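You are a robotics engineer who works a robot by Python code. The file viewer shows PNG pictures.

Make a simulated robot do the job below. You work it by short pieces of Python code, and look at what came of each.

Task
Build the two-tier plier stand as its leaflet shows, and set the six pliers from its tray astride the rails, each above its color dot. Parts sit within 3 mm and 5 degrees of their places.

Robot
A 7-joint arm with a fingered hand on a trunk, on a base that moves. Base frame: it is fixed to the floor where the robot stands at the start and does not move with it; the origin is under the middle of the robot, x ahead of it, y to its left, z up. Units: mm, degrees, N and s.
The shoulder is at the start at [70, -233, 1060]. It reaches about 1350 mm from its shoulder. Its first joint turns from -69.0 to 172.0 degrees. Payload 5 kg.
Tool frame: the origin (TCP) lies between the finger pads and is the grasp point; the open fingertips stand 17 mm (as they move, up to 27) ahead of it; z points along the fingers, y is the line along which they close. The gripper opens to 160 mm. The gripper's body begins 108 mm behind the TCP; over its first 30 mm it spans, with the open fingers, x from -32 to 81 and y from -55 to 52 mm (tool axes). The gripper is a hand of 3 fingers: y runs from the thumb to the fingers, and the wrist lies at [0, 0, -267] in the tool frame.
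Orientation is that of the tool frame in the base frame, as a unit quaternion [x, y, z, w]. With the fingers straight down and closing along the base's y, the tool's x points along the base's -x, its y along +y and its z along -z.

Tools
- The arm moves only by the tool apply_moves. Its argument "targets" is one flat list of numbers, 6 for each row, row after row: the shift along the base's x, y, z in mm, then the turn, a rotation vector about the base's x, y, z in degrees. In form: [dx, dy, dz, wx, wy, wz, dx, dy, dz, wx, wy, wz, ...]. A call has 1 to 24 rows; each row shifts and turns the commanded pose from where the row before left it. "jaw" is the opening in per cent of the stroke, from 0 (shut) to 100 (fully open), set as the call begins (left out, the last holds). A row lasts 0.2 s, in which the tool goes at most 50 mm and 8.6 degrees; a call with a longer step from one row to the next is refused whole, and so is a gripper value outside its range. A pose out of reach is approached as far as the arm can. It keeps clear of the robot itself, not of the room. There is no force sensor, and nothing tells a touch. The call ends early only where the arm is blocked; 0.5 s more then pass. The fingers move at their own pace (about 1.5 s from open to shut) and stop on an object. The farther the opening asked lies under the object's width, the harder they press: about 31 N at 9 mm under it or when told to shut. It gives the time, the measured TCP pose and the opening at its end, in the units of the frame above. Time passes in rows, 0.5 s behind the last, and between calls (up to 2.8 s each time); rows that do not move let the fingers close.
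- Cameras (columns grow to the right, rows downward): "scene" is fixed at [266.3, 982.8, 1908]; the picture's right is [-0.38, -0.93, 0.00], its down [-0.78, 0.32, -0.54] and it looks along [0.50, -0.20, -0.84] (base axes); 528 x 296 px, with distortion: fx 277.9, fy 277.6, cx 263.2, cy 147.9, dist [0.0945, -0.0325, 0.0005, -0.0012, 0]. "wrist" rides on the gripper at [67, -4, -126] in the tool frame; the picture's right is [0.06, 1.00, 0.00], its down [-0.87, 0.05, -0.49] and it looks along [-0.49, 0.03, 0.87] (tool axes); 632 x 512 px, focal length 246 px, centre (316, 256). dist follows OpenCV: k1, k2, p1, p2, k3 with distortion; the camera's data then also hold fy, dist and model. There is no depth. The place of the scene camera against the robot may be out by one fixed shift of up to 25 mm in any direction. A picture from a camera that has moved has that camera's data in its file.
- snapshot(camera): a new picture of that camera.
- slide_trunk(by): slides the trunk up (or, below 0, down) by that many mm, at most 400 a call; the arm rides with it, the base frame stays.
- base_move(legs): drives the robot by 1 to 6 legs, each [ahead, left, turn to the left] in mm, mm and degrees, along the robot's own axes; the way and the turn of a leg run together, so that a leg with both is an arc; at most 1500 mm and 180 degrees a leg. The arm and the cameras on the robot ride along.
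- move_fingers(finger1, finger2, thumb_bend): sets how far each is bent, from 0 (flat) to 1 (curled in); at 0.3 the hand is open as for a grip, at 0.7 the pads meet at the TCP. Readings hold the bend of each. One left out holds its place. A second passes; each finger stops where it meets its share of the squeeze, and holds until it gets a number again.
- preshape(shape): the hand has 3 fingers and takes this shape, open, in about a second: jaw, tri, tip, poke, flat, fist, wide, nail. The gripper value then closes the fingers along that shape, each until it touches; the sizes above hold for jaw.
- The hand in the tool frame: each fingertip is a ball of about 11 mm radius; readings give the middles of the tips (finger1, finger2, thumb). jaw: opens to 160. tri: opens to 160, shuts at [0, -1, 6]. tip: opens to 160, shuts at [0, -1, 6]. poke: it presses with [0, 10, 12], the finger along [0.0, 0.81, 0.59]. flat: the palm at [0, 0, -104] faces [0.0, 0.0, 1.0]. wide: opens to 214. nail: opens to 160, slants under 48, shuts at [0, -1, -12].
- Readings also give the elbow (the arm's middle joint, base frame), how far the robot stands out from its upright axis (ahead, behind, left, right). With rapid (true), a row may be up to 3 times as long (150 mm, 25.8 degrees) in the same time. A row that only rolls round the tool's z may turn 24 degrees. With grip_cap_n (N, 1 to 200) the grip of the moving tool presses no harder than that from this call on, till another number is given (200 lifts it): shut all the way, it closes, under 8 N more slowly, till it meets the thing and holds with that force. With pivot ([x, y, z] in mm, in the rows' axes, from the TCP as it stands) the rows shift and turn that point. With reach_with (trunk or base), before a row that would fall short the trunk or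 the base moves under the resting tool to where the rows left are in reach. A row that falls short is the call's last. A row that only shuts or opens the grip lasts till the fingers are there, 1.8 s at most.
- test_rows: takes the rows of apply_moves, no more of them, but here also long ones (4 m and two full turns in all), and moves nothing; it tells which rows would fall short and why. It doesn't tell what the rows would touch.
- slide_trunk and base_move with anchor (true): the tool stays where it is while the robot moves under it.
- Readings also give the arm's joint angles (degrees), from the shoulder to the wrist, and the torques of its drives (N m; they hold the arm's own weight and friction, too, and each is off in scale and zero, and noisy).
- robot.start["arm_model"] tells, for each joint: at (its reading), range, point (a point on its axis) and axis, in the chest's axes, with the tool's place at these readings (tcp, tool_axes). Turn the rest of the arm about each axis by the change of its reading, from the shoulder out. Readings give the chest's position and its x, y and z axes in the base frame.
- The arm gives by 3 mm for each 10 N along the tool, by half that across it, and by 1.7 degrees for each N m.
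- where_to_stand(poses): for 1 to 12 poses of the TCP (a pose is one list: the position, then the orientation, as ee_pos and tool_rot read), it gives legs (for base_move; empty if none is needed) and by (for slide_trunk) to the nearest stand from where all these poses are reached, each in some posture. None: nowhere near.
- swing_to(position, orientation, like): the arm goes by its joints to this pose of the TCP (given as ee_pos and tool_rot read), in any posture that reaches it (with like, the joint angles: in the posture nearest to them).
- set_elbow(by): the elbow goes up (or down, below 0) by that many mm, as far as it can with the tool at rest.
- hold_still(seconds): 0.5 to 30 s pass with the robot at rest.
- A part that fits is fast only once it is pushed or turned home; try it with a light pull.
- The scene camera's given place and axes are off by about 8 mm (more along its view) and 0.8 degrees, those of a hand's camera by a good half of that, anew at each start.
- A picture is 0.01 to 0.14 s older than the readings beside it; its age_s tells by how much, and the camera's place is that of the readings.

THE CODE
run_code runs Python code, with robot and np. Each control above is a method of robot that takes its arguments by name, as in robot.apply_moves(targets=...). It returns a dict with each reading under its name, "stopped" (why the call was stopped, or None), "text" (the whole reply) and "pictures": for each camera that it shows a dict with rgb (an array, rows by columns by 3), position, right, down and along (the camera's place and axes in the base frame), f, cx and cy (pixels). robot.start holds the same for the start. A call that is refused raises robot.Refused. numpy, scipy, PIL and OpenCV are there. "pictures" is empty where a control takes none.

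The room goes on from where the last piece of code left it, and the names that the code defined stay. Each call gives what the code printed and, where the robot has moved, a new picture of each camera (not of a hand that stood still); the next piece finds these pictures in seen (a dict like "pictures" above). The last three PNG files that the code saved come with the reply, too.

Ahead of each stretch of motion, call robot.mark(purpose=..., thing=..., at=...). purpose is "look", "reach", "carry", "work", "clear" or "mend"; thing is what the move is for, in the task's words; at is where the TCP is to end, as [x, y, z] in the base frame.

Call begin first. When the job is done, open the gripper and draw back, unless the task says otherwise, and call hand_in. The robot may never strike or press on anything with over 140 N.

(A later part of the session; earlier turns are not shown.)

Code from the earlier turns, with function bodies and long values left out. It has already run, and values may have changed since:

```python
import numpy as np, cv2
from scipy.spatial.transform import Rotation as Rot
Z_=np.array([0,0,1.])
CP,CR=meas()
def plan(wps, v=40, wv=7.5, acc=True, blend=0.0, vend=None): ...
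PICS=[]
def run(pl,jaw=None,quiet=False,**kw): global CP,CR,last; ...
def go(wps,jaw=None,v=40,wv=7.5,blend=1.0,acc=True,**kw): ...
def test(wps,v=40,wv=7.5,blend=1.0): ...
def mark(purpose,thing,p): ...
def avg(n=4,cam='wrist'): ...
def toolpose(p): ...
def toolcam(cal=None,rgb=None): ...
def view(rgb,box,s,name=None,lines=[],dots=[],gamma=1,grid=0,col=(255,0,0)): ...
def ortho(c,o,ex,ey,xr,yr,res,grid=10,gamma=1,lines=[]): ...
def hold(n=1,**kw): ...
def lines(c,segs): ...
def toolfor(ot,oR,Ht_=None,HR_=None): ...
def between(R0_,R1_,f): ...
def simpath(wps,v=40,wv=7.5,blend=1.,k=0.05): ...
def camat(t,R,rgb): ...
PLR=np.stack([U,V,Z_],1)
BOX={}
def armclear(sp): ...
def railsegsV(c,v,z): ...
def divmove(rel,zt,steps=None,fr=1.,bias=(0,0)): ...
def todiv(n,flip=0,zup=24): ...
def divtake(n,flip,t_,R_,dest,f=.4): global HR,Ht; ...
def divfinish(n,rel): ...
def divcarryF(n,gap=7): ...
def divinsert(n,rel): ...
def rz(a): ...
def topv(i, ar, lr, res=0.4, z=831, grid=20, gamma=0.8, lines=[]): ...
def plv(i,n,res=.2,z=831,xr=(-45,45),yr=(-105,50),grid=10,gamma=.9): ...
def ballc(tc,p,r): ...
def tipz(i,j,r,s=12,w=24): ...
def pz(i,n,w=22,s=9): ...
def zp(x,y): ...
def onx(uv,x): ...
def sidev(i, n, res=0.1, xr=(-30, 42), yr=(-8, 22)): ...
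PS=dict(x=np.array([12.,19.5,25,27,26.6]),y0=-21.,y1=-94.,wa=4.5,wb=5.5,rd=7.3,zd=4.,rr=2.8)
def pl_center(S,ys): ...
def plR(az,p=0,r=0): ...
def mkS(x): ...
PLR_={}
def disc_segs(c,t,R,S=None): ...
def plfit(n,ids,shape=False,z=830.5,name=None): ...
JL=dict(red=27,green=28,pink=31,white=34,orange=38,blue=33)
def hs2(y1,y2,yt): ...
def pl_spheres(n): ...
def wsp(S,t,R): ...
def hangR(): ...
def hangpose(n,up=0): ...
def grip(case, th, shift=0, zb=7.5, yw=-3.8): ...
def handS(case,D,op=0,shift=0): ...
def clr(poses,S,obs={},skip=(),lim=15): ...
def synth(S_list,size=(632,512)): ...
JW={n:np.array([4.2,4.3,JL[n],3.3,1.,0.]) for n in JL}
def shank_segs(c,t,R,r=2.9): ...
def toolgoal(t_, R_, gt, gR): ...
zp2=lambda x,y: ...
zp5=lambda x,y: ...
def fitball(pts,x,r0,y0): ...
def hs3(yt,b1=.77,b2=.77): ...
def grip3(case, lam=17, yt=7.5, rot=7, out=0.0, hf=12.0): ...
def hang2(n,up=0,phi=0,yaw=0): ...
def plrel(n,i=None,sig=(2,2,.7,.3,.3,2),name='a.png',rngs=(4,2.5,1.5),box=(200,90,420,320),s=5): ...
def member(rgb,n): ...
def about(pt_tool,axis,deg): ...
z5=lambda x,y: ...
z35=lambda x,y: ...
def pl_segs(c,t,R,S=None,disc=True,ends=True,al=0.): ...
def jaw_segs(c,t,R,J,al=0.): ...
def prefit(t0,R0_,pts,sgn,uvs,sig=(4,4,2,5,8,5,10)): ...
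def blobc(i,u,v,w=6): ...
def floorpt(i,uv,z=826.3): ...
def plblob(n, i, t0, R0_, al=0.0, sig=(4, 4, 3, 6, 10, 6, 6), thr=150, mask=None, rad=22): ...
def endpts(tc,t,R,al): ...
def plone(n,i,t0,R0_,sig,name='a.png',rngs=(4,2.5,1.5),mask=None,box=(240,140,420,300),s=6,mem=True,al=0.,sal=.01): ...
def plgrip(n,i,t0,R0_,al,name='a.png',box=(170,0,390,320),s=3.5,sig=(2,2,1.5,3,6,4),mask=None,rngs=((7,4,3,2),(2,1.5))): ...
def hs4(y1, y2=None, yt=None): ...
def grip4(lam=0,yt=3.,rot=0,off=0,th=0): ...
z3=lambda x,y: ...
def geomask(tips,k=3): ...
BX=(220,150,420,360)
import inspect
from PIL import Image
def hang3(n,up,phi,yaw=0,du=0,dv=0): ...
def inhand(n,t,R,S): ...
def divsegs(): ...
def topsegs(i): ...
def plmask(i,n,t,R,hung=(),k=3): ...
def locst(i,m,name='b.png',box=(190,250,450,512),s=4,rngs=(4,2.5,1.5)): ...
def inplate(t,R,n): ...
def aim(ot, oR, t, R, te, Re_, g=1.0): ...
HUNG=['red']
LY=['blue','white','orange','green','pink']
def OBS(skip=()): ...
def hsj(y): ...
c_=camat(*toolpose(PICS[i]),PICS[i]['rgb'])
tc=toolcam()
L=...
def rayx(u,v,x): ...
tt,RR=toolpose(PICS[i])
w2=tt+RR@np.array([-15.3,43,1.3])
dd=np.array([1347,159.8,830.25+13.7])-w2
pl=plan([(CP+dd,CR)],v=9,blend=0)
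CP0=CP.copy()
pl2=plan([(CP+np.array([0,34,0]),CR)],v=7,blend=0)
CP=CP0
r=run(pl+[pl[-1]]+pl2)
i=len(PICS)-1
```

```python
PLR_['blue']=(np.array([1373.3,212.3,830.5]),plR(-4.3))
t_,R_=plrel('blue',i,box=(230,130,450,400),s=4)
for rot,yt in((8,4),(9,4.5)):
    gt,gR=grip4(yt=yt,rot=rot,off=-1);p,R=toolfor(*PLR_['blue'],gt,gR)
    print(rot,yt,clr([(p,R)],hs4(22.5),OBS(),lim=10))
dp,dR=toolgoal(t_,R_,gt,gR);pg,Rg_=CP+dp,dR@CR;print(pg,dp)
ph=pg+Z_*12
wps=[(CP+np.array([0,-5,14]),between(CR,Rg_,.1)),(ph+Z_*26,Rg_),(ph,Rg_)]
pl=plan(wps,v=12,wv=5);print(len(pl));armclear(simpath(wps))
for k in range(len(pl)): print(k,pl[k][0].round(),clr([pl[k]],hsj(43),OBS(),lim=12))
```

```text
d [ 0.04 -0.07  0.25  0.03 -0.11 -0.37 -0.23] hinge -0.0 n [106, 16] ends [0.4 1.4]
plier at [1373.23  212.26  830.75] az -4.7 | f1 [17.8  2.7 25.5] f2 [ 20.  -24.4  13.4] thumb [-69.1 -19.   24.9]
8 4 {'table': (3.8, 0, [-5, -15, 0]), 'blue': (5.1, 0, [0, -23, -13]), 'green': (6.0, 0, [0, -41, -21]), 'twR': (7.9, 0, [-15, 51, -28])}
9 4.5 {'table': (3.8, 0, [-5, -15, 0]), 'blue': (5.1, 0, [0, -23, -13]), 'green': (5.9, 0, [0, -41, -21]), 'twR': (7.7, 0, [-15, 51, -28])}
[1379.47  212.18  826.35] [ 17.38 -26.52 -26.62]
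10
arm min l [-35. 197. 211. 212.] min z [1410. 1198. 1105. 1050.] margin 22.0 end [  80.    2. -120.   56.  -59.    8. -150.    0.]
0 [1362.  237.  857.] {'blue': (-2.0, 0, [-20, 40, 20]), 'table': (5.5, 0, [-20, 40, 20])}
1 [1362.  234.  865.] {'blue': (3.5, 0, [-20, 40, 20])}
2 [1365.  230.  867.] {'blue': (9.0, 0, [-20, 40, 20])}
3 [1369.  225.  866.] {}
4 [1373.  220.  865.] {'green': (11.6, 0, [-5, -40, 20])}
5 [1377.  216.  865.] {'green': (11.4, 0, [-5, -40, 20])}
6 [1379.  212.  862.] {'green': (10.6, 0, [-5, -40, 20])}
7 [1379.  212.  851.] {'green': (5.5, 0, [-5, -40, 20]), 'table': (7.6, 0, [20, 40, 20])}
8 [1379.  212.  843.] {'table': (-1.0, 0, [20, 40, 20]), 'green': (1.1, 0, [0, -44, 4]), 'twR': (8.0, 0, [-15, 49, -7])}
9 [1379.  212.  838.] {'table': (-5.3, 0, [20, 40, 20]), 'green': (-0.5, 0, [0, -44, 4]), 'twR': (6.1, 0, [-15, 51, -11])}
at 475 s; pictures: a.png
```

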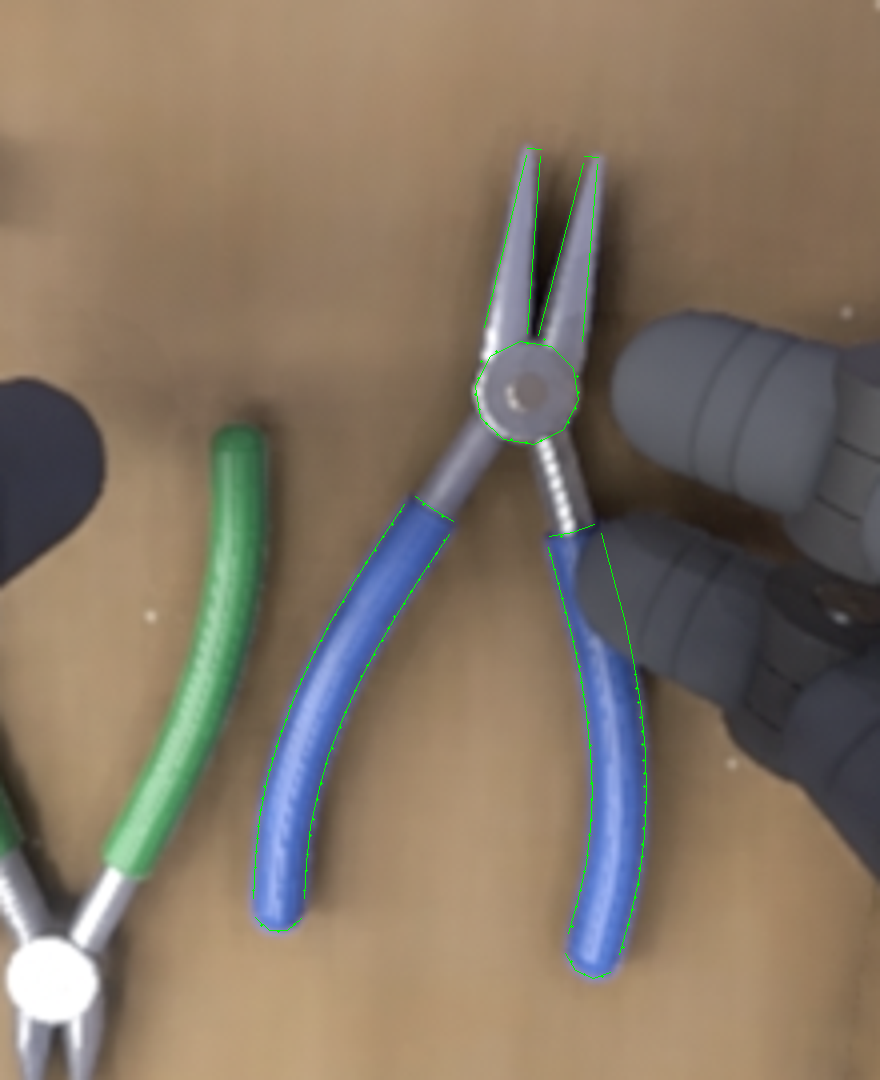

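```python
mark('reach','blue pliers',pg)
ph=pg+Z_*14
w0=(CP+np.array([2,-11,10]),CR);CP0=CP.copy();CP=w0[0]
pl=[w0]+plan([(CP+np.array([3,-6,6]),between(CR,Rg_,.25)),(ph+Z_*24,Rg_),(ph,Rg_)],v=9,wv=4.5);CP=CP0;print(len(pl))
r=run(pl,jaw=14)
print(r['fingertips'],r['joint torques'])
avg();i=len(PICS)-1
t_,R_=plrel('blue',i,box=(200,150,430,400),s=4,rngs=(5,3,1.5))
dp,dR=toolgoal(t_,R_,gt,gR);print(dp,Rot.from_matrix(dR).as_rotvec(degrees=True))
```

```text
11
t 478.0 pos [1377.57  212.43  840.9 ] err [-1.91  0.25  0.55] rot err [0.26 0.07 0.16] gap 22.2 q [80.5, 3.4, -118.9, 57.8, -59.7, 6.9, -150.4] stopped None
[[15.4, 21.5, -12.2], [-15.2, 22.2, -11.5], [-0.4, -22.7, -13.7]] [54.76, -2.8, 12.66, -2.37, 0.72, -0.48, 0.21]
pic 200
d [-0.5  -0.06 -0.52  0.16 -0.03  0.27 -0.27] hinge -0.0 n [71, 19] ends [1.3 0.3]
plier at [1373.21  212.77  829.98] az -4.4 | f1 [19.7 23.4 22.4] f2 [25.  -6.7 21.8] thumb [-21.6   1.2  24.3]
[ -0.25  -0.28 -13.82] [-0.38 -0.29  0.43]
at 478 s; pictures: scene, wrist, a.png
```

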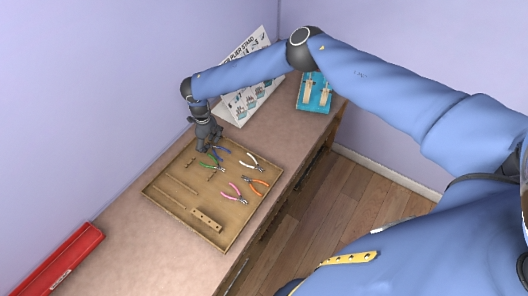

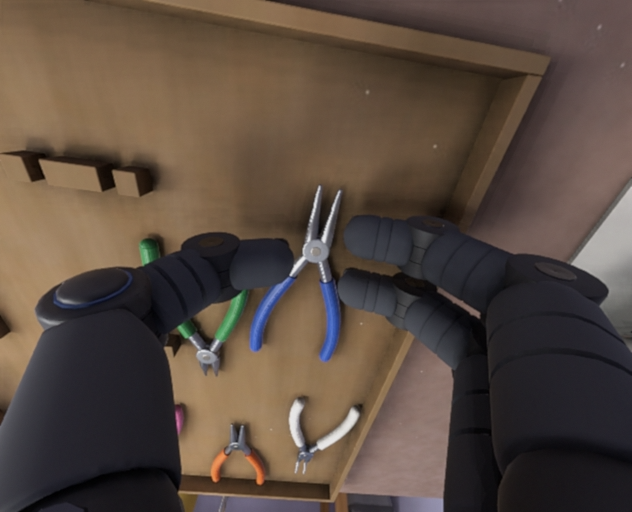

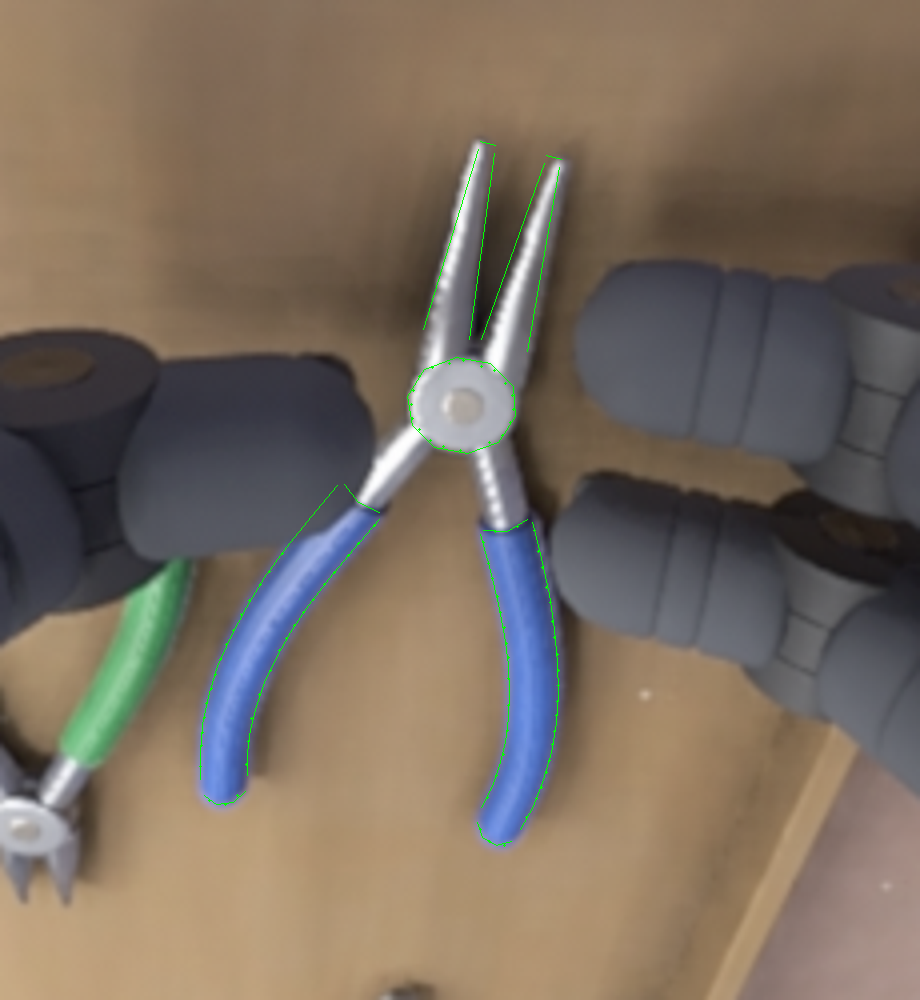

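```python
r=go([(CP+dp-Z_*1.6,dR@CR)],v=5)
print(r['fingertips'],r['joint torques'])
avg();i=len(PICS)-1
t_,R_=plrel('blue',i,box=(200,150,430,400),s=4)
```

```text
t 479.6 pos [1377.46  211.04  825.2 ] err [-1.76 -0.85  0.26] rot err [-0.27 -0.35  0.3 ] gap 22.2 q [79.6, 2.9, -119.7, 56.8, -58.6, 6.1, -150.9] stopped None
[[15.4, 21.5, -12.2], [-15.2, 22.2, -11.5], [-0.4, -22.7, -13.7]] [55.82, -3.06, 12.47, -3.14, 0.63, -0.54, 0.17]
pic 201
d [ 0.53  0.05 -0.28  0.33 -0.04  0.05 -0.27] hinge -0.0 n [86, 20] ends [1.5 1.4]
plier at [1373.22  212.23  830.22] az -4.3 | f1 [20.2 23.5  7.3] f2 [25.7 -6.6  6.6] thumb [-21.    0.9   8.5]
at 480 s; pictures: scene, wrist, a.png
```

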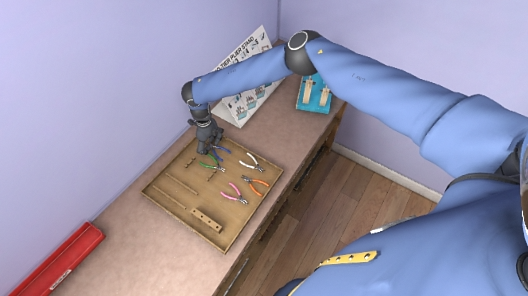

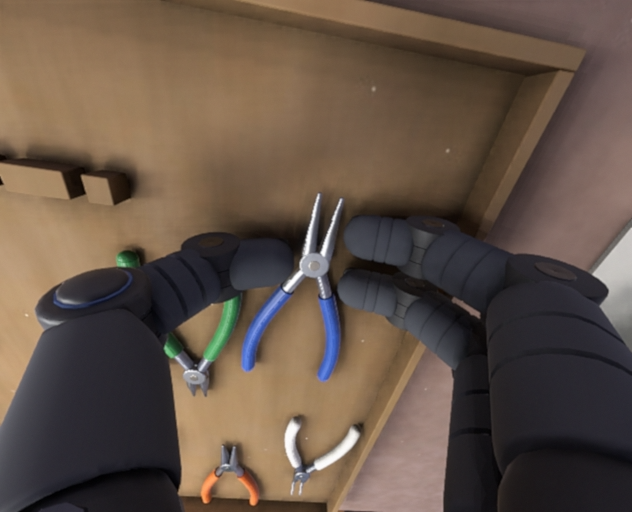

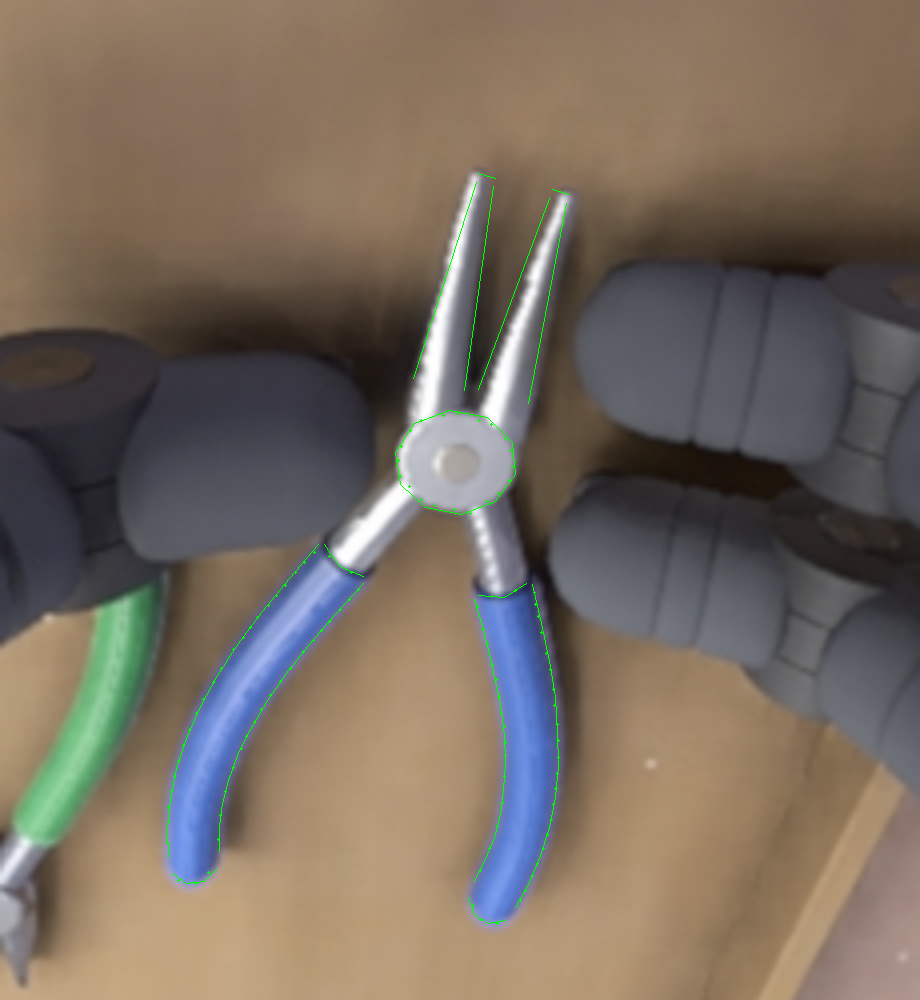

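```python
r=run([(CP-Z_*0.8,CR)]*4,jaw=0,grip_cap_n=9)
print(r['fingertips'],r['joint torques'])
avg();i=len(PICS)-1
tg,Rg,al=plgrip('blue',i,t_,R_,0,box=BX,sig=(2,2,1,2,2,4))
```

```text
t 481.1 pos [1378.68  211.05  825.5 ] err [-0.54 -0.84  1.36] rot err [-0.27 -0.35  0.3 ] gap 11.2 q [79.6, 2.8, -119.7, 56.7, -58.6, 6.1, -151.0] stopped None
[[15.1, 14.6, -12.5], [-14.6, 14.9, -12.1], [-0.2, -18.5, -12.8]] [53.64, -3.22, 10.68, -3.95, 0.52, -0.48, 0.15]
pic 202
d [-0.4  -1.75 -1.2  -0.58  0.15  1.15 -0.26] hinge -0.3 n [80, 14] ends [0.  0.7]
d [ 0.13 -0.52 -0.84 -0.3   0.02 -0.06 -0.24] hinge -0.5 n [79, 14] ends [0.2 0.6]
world [1371.63  212.7   828.56] pitch -0.5 roll -0.1 tips in plier [[14.1, 24.0, 10.1], [18.5, -5.4, 9.2], [-16.6, 4.2, 9.7]]
at 481 s; pictures: scene, wrist, a.png
```

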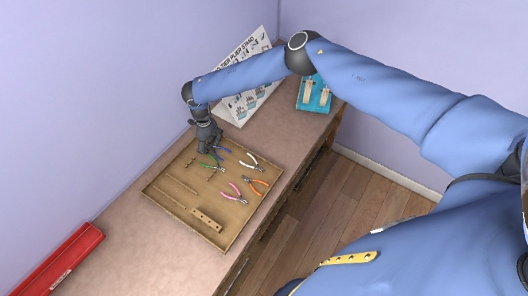

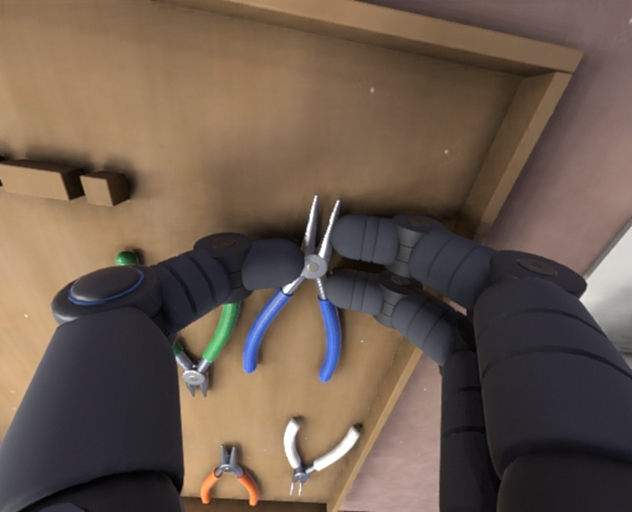

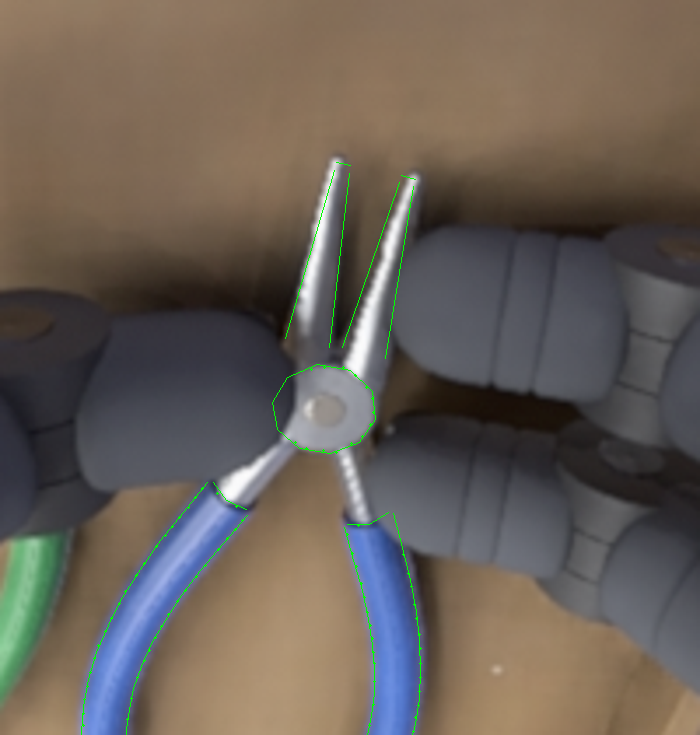

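```python
mark('carry','blue pliers',hangpose('blue')[0])
r=run([(CP,CR)]+plan([(CP+np.array([0,0,26]),CR)],v=8))
print(r['fingertips'],r['bend'],r['joint torques'])
avg();i=len(PICS)-1;tg,Rg,al=plgrip('blue',i,tg,Rg,al,box=BX)
LY.remove('blue')
S0=hs4(*[round(x[1],1) for x in r['fingertips']]);S1=hs4(25)
for phi in(4,7,10,13,16):
    p,R=toolfor(*hang2('blue',0,phi,0),tg,Rg)
    print(phi,clr([(p,R)],S0,OBS(),lim=9),'| open',clr([(p,R)],S1,OBS(),lim=5))
```

```text
t 482.9 pos [1377.72  211.59  849.6 ] err [-1.51 -0.3  -0.54] rot err [-0.1  -0.16  0.2 ] gap 8.4 q [81.3, 3.7, -119.0, 59.3, -59.8, 6.0, -149.9] stopped None
[[14.5, 14.1, -12.3], [-15.2, 14.7, -9.8], [-0.2, -18.5, -12.8]] [0.73, 0.73, 0.58] [55.71, -3.34, 12.17, -3.7, 0.53, -0.36, 0.17]
pic 203
d [ 0.44 -1.36 -3.22  2.55 -0.65  0.57 -0.27] hinge 3.1 n [72, 14] ends [0.4 2.1]
d [-0.01 -0.57 -0.98 -0.66  0.92  0.03 -0.27] hinge 2.9 n [74, 14] ends [0.5 0.5]
world [1369.01  213.41  848.47] pitch 1.3 roll -0.4 tips in plier [[13.4, 25.5, 13.3], [17.9, -3.9, 11.3], [-17.0, 6.7, 13.6]]
4 {'rB': (-6.1, 0, [-20, 0, -119]), 'bL': (-0.3, 0, [-20, -21, -119]), 'pbL': (0.8, 0, [-20, -21, -119]), 'DBL': (1.8, 0, [0, -28, -17])} | open {'rB': (-6.1, 0, [-20, 0, -119]), 'bL': (-0.3, 0, [-20, -21, -119]), 'pbL': (0.8, 0, [-20, -21, -119]), 'DBL': (4.8, 0, [0, -26, -13])}
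7 {'rB': (0.2, 0, [-20, 0, -119]), 'DBL': (2.6, 0, [0, -28, -17]), 'bL': (2.8, 0, [-20, -21, -119]), 'pbL': (4.8, 0, [-20, -21, -119])} | open {'rB': (0.2, 0, [-20, 0, -119]), 'bL': (2.8, 0, [-20, -21, -119]), 'pbL': (4.8, 0, [-20, -21, -119])}
10 {'DBL': (3.4, 0, [0, -28, -17]), 'rB': (6.4, 0, [-20, 0, -119]), 'bL': (7.2, 0, [-20, -21, -119])} | open {}
13 {'DBL': (4.2, 0, [-15, 19, -14]), 'rB': (6.9, 0, [-15, 15, -12])} | open {}
16 {'DBL': (4.7, 0, [-15, 19, -14]), 'rB': (7.1, 0, [-20, 7, 0])} | open {}
at 483 s; pictures: scene, wrist, a.png
```

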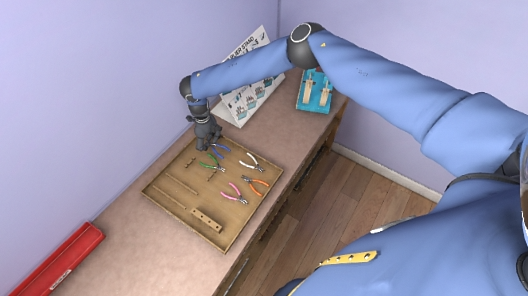

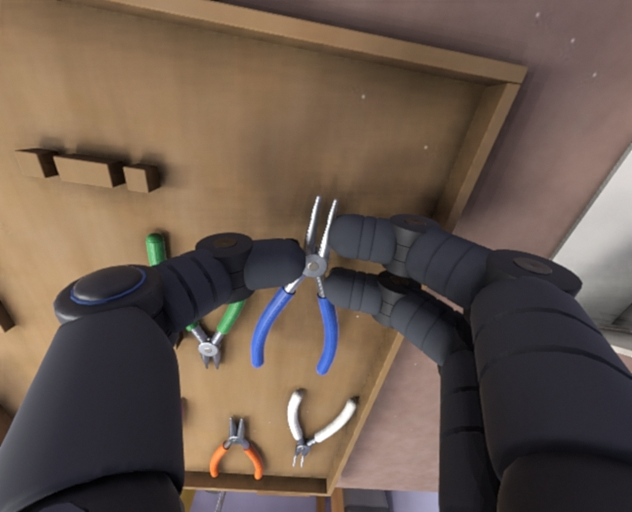

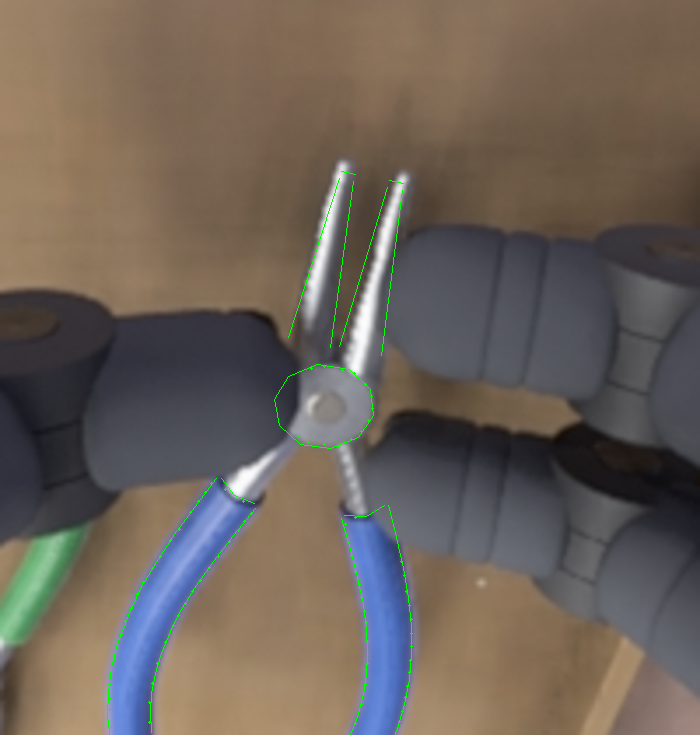

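```python
def inh(n,i,t0,R0_,al,z0,name='a.png',mask=None,sig=(1.5,1.5,.12,3,3,3),rngs=((6,4,3,2),(2,1.5))):
    ray=t0-toolcam()['position'];t0=t0+ray*(z0-t0[2])/ray[2]
    return plgrip(n,i,t0,R0_,al,name=name,box=BX,sig=sig,mask=mask,rngs=rngs)
z0=t_[2]+.5;print(t_,tg)
tg,Rg,al=inh('blue',i,tg,Rg,al,z0);print(tg,al)
for phi in(7,10,13):
    p,R=toolfor(*hang2('blue',0,phi,0),tg,Rg)
    print(phi,clr([(p,R)],S0,OBS(),lim=9),'| open',clr([(p,R)],S1,OBS(),lim=5))
pa,Ra=toolfor(*hang3('blue',100,12),tg,Rg)
wps=[(CP+np.array([-25,0,70]),CR),(np.array([1225,40,1100]),between(CR,Ra,.5)),(pa+np.array([-10,60,40]),Ra),(pa,Ra)]
sp=simpath(wps+[toolfor(*hang3('blue',0,12),tg,Rg)]);armclear(sp);print(sp[::3].round())
print(clr(plan(wps),inhand('blue',tg,Rg,S0),OBS(),lim=60));test(wps)
```

```text
[-4.64 -2.17 -5.05] [-8.86 -2.67  1.17]
d [-0.1  -0.07 -0.06  2.1   0.06  0.35 -0.4 ] hinge 3.9 n [72, 13] ends [0.7 0.6]
d [ 0.04 -0.03 -0.05 -0.09 -0.24 -0.05 -0.4 ] hinge 4.0 n [72, 13] ends [0.1 0.6]
world [1372.33  213.93  854.1 ] pitch 3.3 roll -0.2 tips in plier [[14.3, 22.3, 6.9], [18.6, -7.2, 5.9], [-16.2, 3.7, 8.0]]
[-5.47 -2.88 -4.44] 3.956862089785524
7 {'bL': (-0.3, 0, [-20, -21, -119]), 'rB': (0.2, 0, [-20, 0, -119]), 'pbL': (2.1, 0, [-20, -21, -119]), 'DBL': (6.8, 0, [0, -28, -17])} | open {'bL': (-0.3, 0, [-20, -21, -119]), 'rB': (0.2, 0, [-20, 0, -119]), 'pbL': (2.1, 0, [-20, -21, -119])}
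10 {'bL': (4.7, 0, [-20, -21, -119]), 'rB': (5.7, 0, [-15, 15, -12]), 'pbL': (7.4, 0, [-20, -21, -119]), 'DBL': (7.5, 0, [0, -28, -17])} | open {'bL': (4.7, 0, [-20, -21, -119])}
13 {'rB': (5.8, 0, [-15, 15, -12]), 'DBL': (8.3, 0, [0, -28, -17])} | open {}
arm min l [-190. -101. -120. -170.] min z [1428. 1165. 1075. 1061.] margin 0.0 end [  87.   36. -135.   85.  -61.  -73.  -79.    0.]
[[  82.    4. -119.   61.  -60.    6. -149.    0.]
 [  89.   14. -115.   81.  -64.   -6. -136.    0.]
 [  94.   23. -116.  100.  -68.  -24. -115.    0.]
 [ 101.   26. -122.  111.  -76.  -38.  -91.    0.]
 [ 103.   29. -130.  111.  -79.  -49.  -78.    0.]
 [ 103.   30. -137.  106.  -82.  -58.  -66.    0.]
 [ 101.   33. -141.   97.  -83.  -65.  -58.    0.]
 [  91.   38. -136.   88.  -63.  -72.  -78.    0.]]
{'DBL': (19.4, 20, [-97, 12, 0]), 'DBR': (19.6, 21, [-97, 12, 0]), 'rB': (27.3, 21, [-97, 12, 0]), 'green': (31.6, 0, [-65, -37, -2]), 'table': (37.0, 0, [-97, 12, 0]), 'twR': (40.3, 0, [-15, 38, -21]), 'bL': (54.1, 17, [-97, 12, 0]), 'red': (54.5, 21, [-66, 15, -1]), 'pbL': (57.1, 17, [-97, 12, 0]), 'DFR': (57.4, 21, [-97, 12, 0])}
21 every row is in reach
fingertips at the last pose, as now bent (base frame): [[1162.0, 355.0, 1127.0], [1154.0, 356.0, 1098.0], [1174.0, 383.0, 1109.0]]
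at 483 s; pictures: scene, wrist, a.png
```

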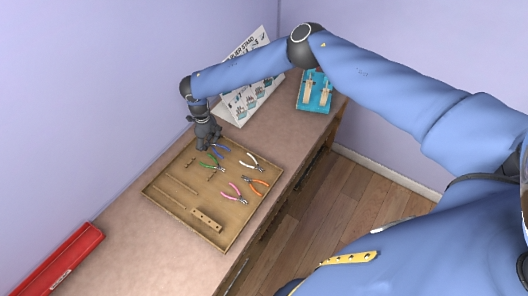

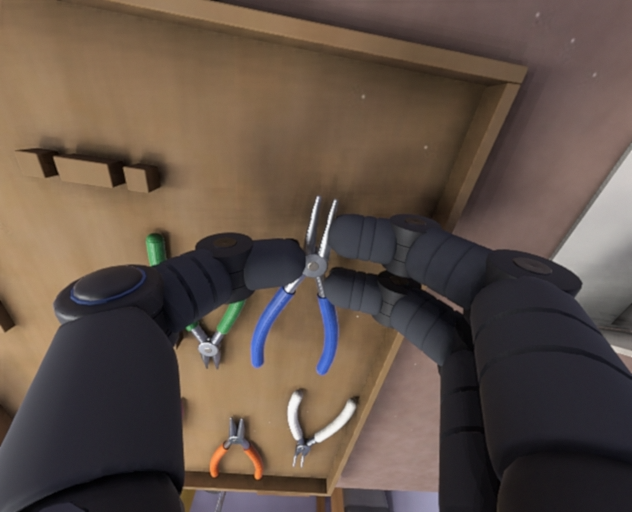

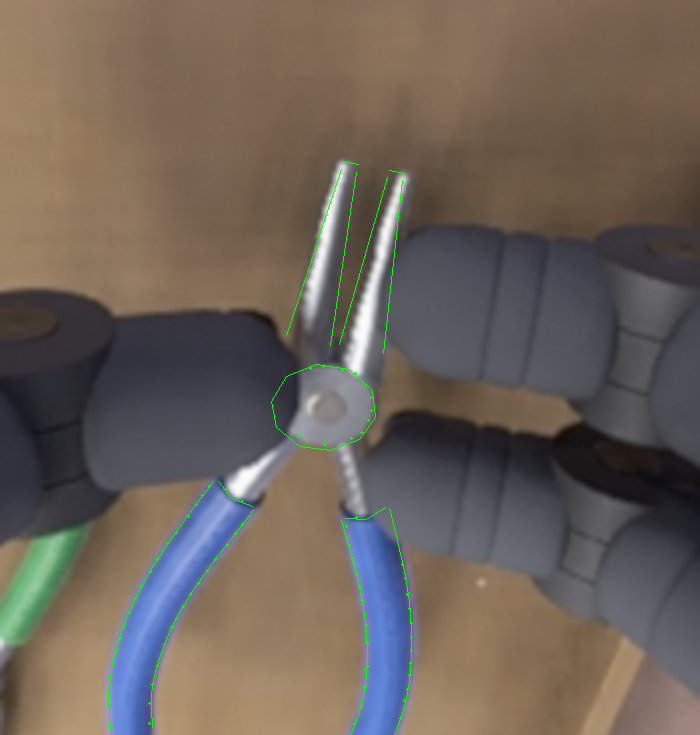

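```python
pa,Ra=toolfor(*hang3('blue',100,12),tg,Rg);Rb=toolfor(*hang3('blue',100,26),tg,Rg)[1]
wps=[(CP+np.array([-25,0,70]),CR),(np.array([1225,40,1090]),between(CR,Rb,.55)),(pa+np.array([-8,55,45]),Rb),(pa,Ra)]
sp=simpath(wps);armclear(sp);print(clr(plan(wps),inhand('blue',tg,Rg,S0),OBS(),lim=40))
r=go(wps,v=38,wv=6.5)
print(r['fingertips'],r['bend'])
avg();i=len(PICS)-1;tg2,Rg2,al=inh('blue',i,tg,Rg,al,z0);print(tg2-tg,Rot.from_matrix(Rg.T@Rg2).as_rotvec(degrees=True))
te,Re_=locst(i,plmask(i,'blue',tg2,Rg2,hung=HUNG),box=(190,220,470,512));inplate(te+Re_@tg2,Re_@Rg2,'blue');print(CP-te)
```

```text
arm min l [-207. -116. -127. -177.] min z [1428. 1225. 1132. 1077.] margin 8.0 end [  94.   42. -131.   91.  -63.  -72.  -85.    0.]
{'DBL': (18.2, 20, [-97, 12, 0]), 'DBR': (19.6, 21, [-97, 12, 0]), 'rB': (27.3, 21, [-97, 12, 0]), 'green': (31.7, 0, [-65, -37, -2]), 'table': (37.0, 0, [-97, 12, 0])}
t 488.7 pos [1174.09 -368.35 1109.7 ] err [1.09 0.71 2.5 ] rot err [-0.21  0.3   0.08] gap 7.9 q [93.4, 43.0, -128.0, 91.6, -65.6, -73.9, -85.8] stopped None
[[14.5, 14.1, -12.3], [-15.2, 14.7, -9.8], [-0.8, -16.2, -13.5]] [0.73, 0.73, 0.58]
pic 204
d [ 0.39  0.53 -0.03 -0.76  0.69 -0.79 -0.39] hinge 5.9 n [76, 8] ends [ 0.5 -0.3]
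d [-0.01  0.02 -0.03 -0.03 -0.04  0.01 -0.39] hinge 5.9 n [76, 8] ends [ 0.3 -0.1]
world [1173.52 -362.65 1105.8 ] pitch 77.3 roll -0.5 tips in plier [[13.5, 21.8, 7.3], [18.3, -7.6, 6.0], [-14.4, 2.5, 8.6]]
[ 0.56  0.44 -0.08] [-0.79  0.65 -0.78]
fit [-1.45  0.85  0.87 -0.02 -0.24  0.24] sd [0.1  0.09 0.17 0.04 0.03 0.03] n 373 med 0.3
blue pivot from slot (u,v,z) [ 22.2  -0.6 113.2] lean along rail 12.6 lean across -0.6 yaw 0.8
[ 0.65 -1.3  -3.33]
at 489 s; pictures: scene, wrist, a.png, b.png
```

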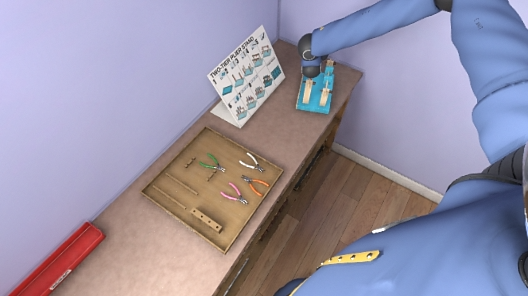

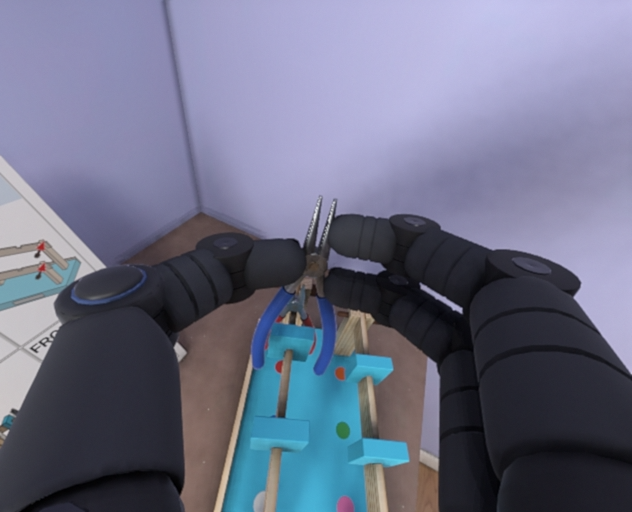

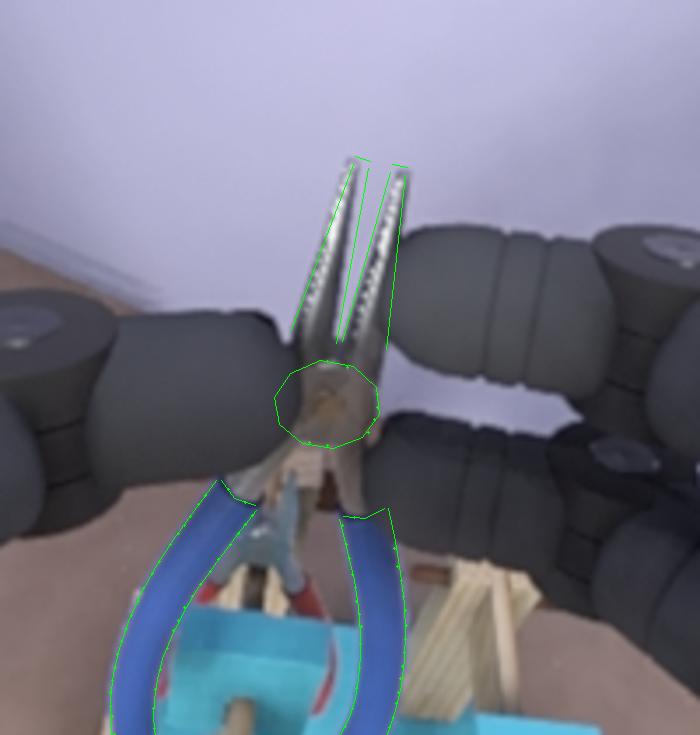

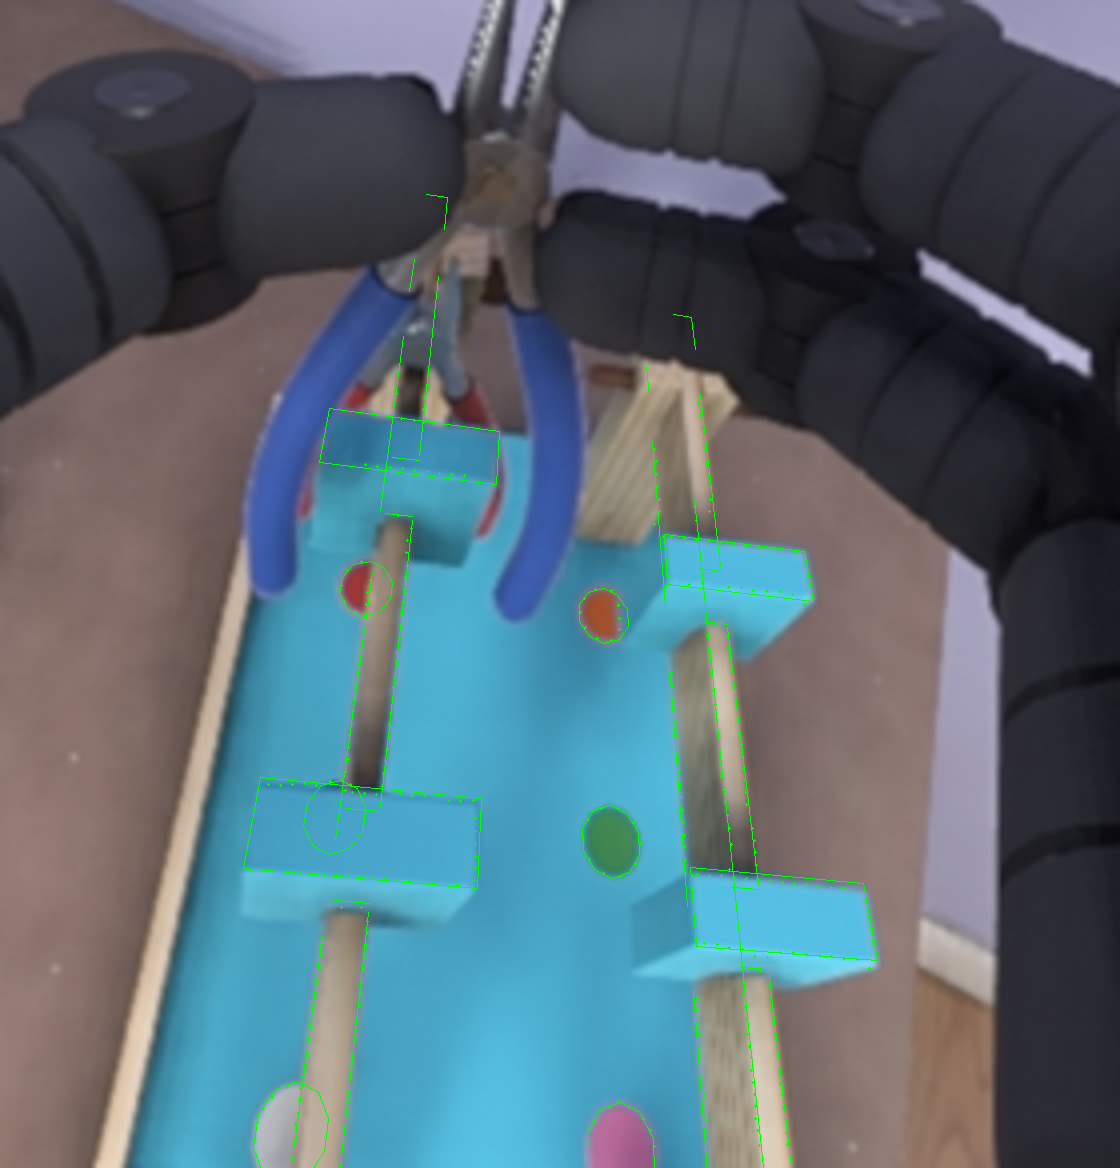

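```python
p1,R1=aim(*hang3('blue',7,12.5),tg2,Rg2,te,Re_,.6)
print(clr(plan([(p1,R1)],v=25),inhand('blue',tg2,Rg2,S0),OBS(),lim=15))
r=go([(p1,R1)],v=22)
print(r['fingertips'],r['joint torques'])
avg();i=len(PICS)-1
te,Re_=locst(i,plmask(i,'blue',tg2,Rg2,hung=HUNG),box=(190,200,470,512));inplate(te+Re_@tg2,Re_@Rg2,'blue');print(CP-te)
def showin(n,i,t,R,al,name='a.png'):
    tc=toolcam();view(PICS[i]['rgb'],(230,180,410,390),5,name,lines=lines(tc,pl_segs(tc,t,R,PS,al=al)+jaw_segs(tc,t,R,JW[n],al)),gamma=.7,col=(0,255,0))
showin('blue',i,tg2,Rg2,al)
```

```text
{'rB': (1.7, 5, [-17, 3, -4]), 'DBL': (10.1, 5, [-15, 24, -16]), 'bL': (11.8, 5, [-20, -21, -119]), 'pbL': (14.2, 5, [-20, -42, -119])}
t 491.0 pos [1164.55 -352.77 1013.9 ] err [-2.26 -1.53  2.27] rot err [-0.16 -0.06  0.02] gap 7.9 q [84.4, 40.6, -126.3, 86.3, -60.3, -77.5, -87.3] stopped None
[[14.5, 14.1, -12.3], [-15.2, 14.7, -9.8], [-0.8, -16.2, -13.5]] [47.38, 1.34, 13.31, -0.63, 0.16, -1.95, 0.12]
pic 205
fit [ 1.12 -0.08 -0.61 -0.16  0.23  0.13] sd [0.04 0.09 0.13 0.03 0.02 0.03] n 328 med 0.27
blue pivot from slot (u,v,z) [ 5.7 -0.9 15.5] lean along rail 12.4 lean across 0.2 yaw -0.0
[ 0.56  1.18 -1.32]
at 491 s; pictures: scene, wrist, b.png, a.png
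```

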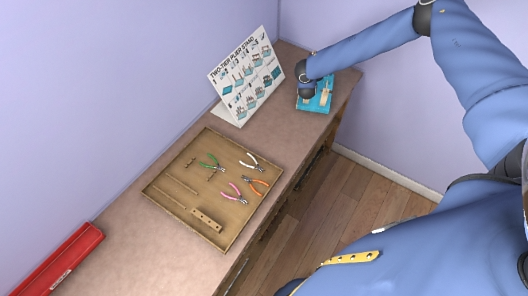

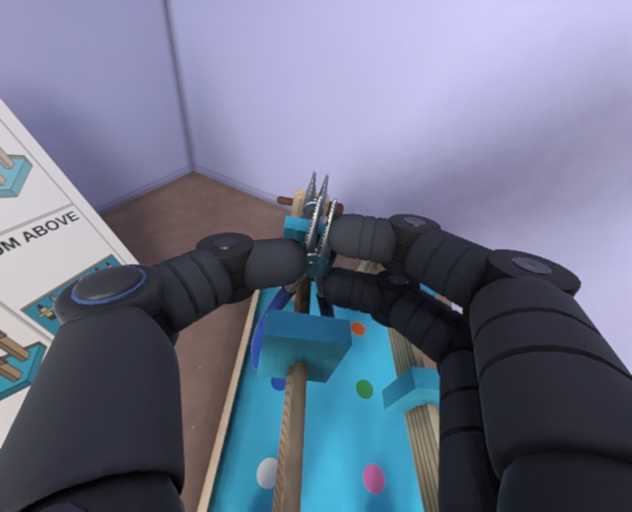

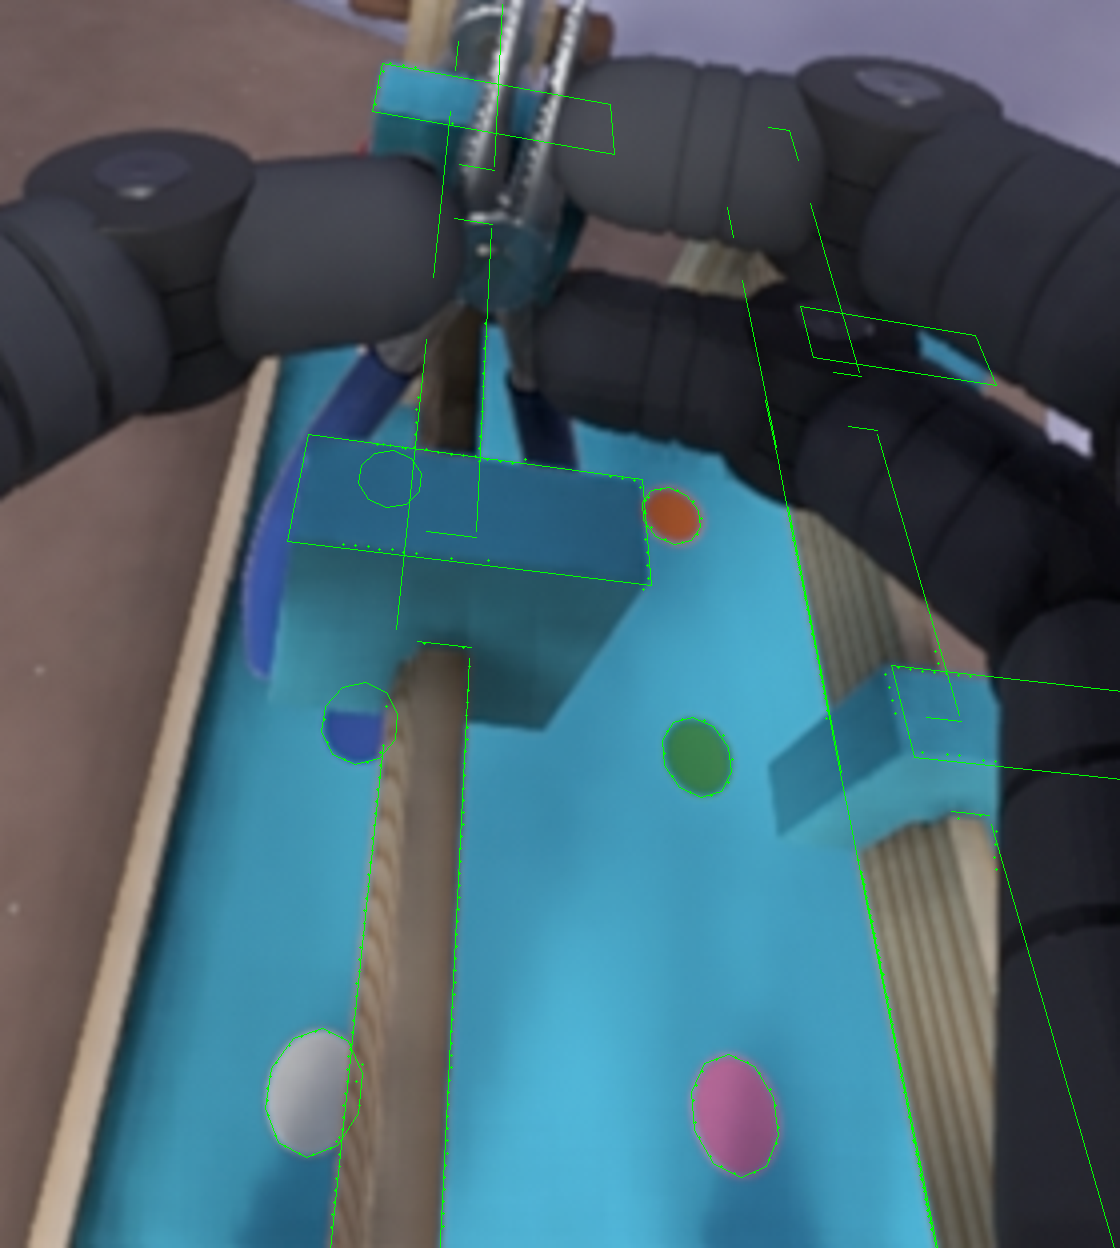

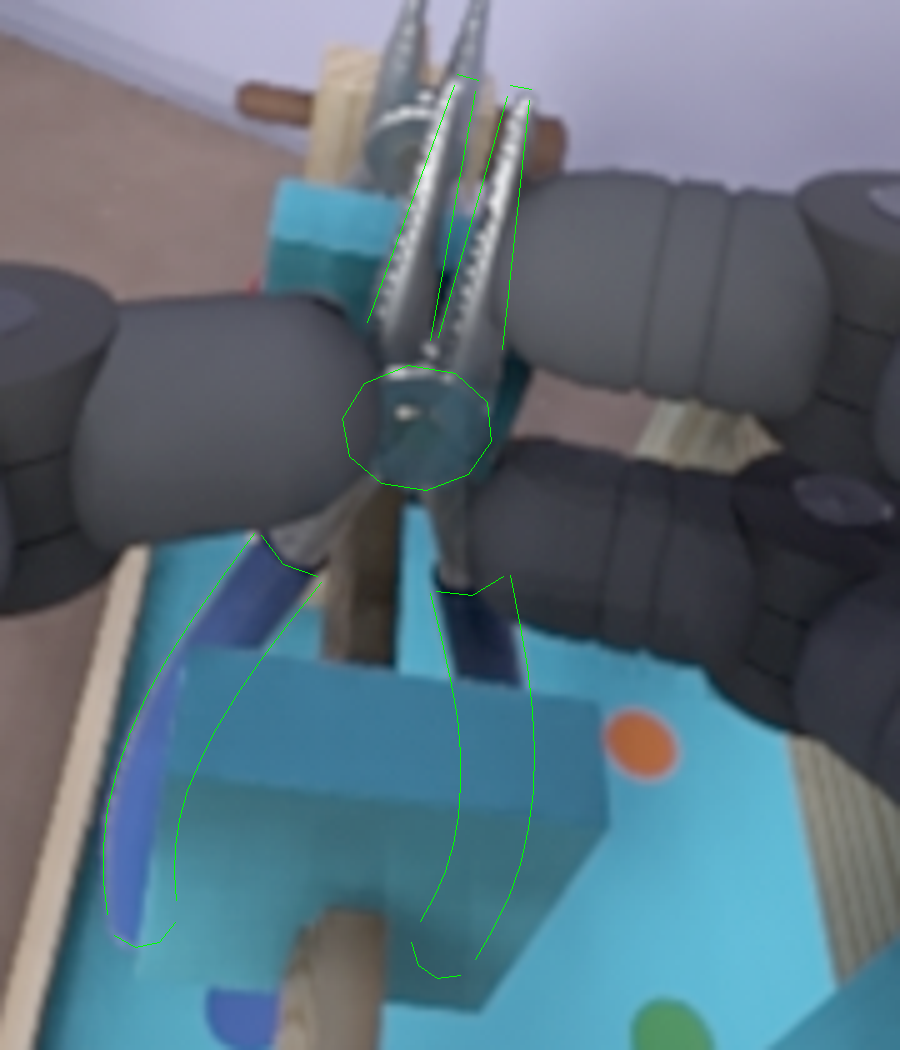

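```python
r=go([(CP+PLR@np.array([-3.3,.9,-5.3]),CR)],v=4)
avg();i=len(PICS)-1
te,Re_=locst(i,plmask(i,'blue',tg2,Rg2,hung=HUNG),name=None);inplate(te+Re_@tg2,Re_@Rg2,'blue')
e=(te+Re_@tg2-hang3('blue',0,12.4)[0])@PLR;print(e)
def showhung(n,i,te,Re_,name='a.png',box=(230,170,410,390),s=5):
    tc=toolcam();L=[]
    for m in ([n] if isinstance(n,str) else n):
        ot,oR=hangpose(m);th,Rh=(ot-te)@Re_,Re_.T@oR;L+=pl_segs(tc,th,Rh,PS,al=0)+jaw_segs(tc,th,Rh,JW[m],0)
    view(PICS[i]['rgb'],box,s,name,lines=lines(tc,L),gamma=.7,col=(0,255,0))
if abs(e[0])<1.8 and abs(e[1])<1.5 and e[2]<2.5:
    mark('clear','blue pliers',CP);r=hold(4,jaw=17);HUNG.append('blue');avg();i=len(PICS)-1
    te,Re_=locst(i,plmask(i,None,None,None,hung=HUNG),name=None);showhung(HUNG,i,te,Re_)
else: showin('blue',i,tg2,Rg2,al)
```

```text
t 492.0 pos [1165.73 -349.82 1008.6 ] err [-0.75 -1.98  2.27] rot err [-0.16 -0.06  0.02] gap 7.9 q [83.7, 40.3, -125.8, 86.0, -60.6, -77.9, -87.1] stopped None
pic 206
fit [ 0.25  0.9   0.6  -0.16  0.3  -0.06] sd [0.05 0.1  0.16 0.03 0.03 0.03] n 309 med 0.26
blue pivot from slot (u,v,z) [ 2.3  0.3 12.6] lean along rail 12.4 lean across 0.2 yaw -0.2
[-0.03  0.34  3.38]
at 492 s; pictures: scene, wrist, a.png
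```

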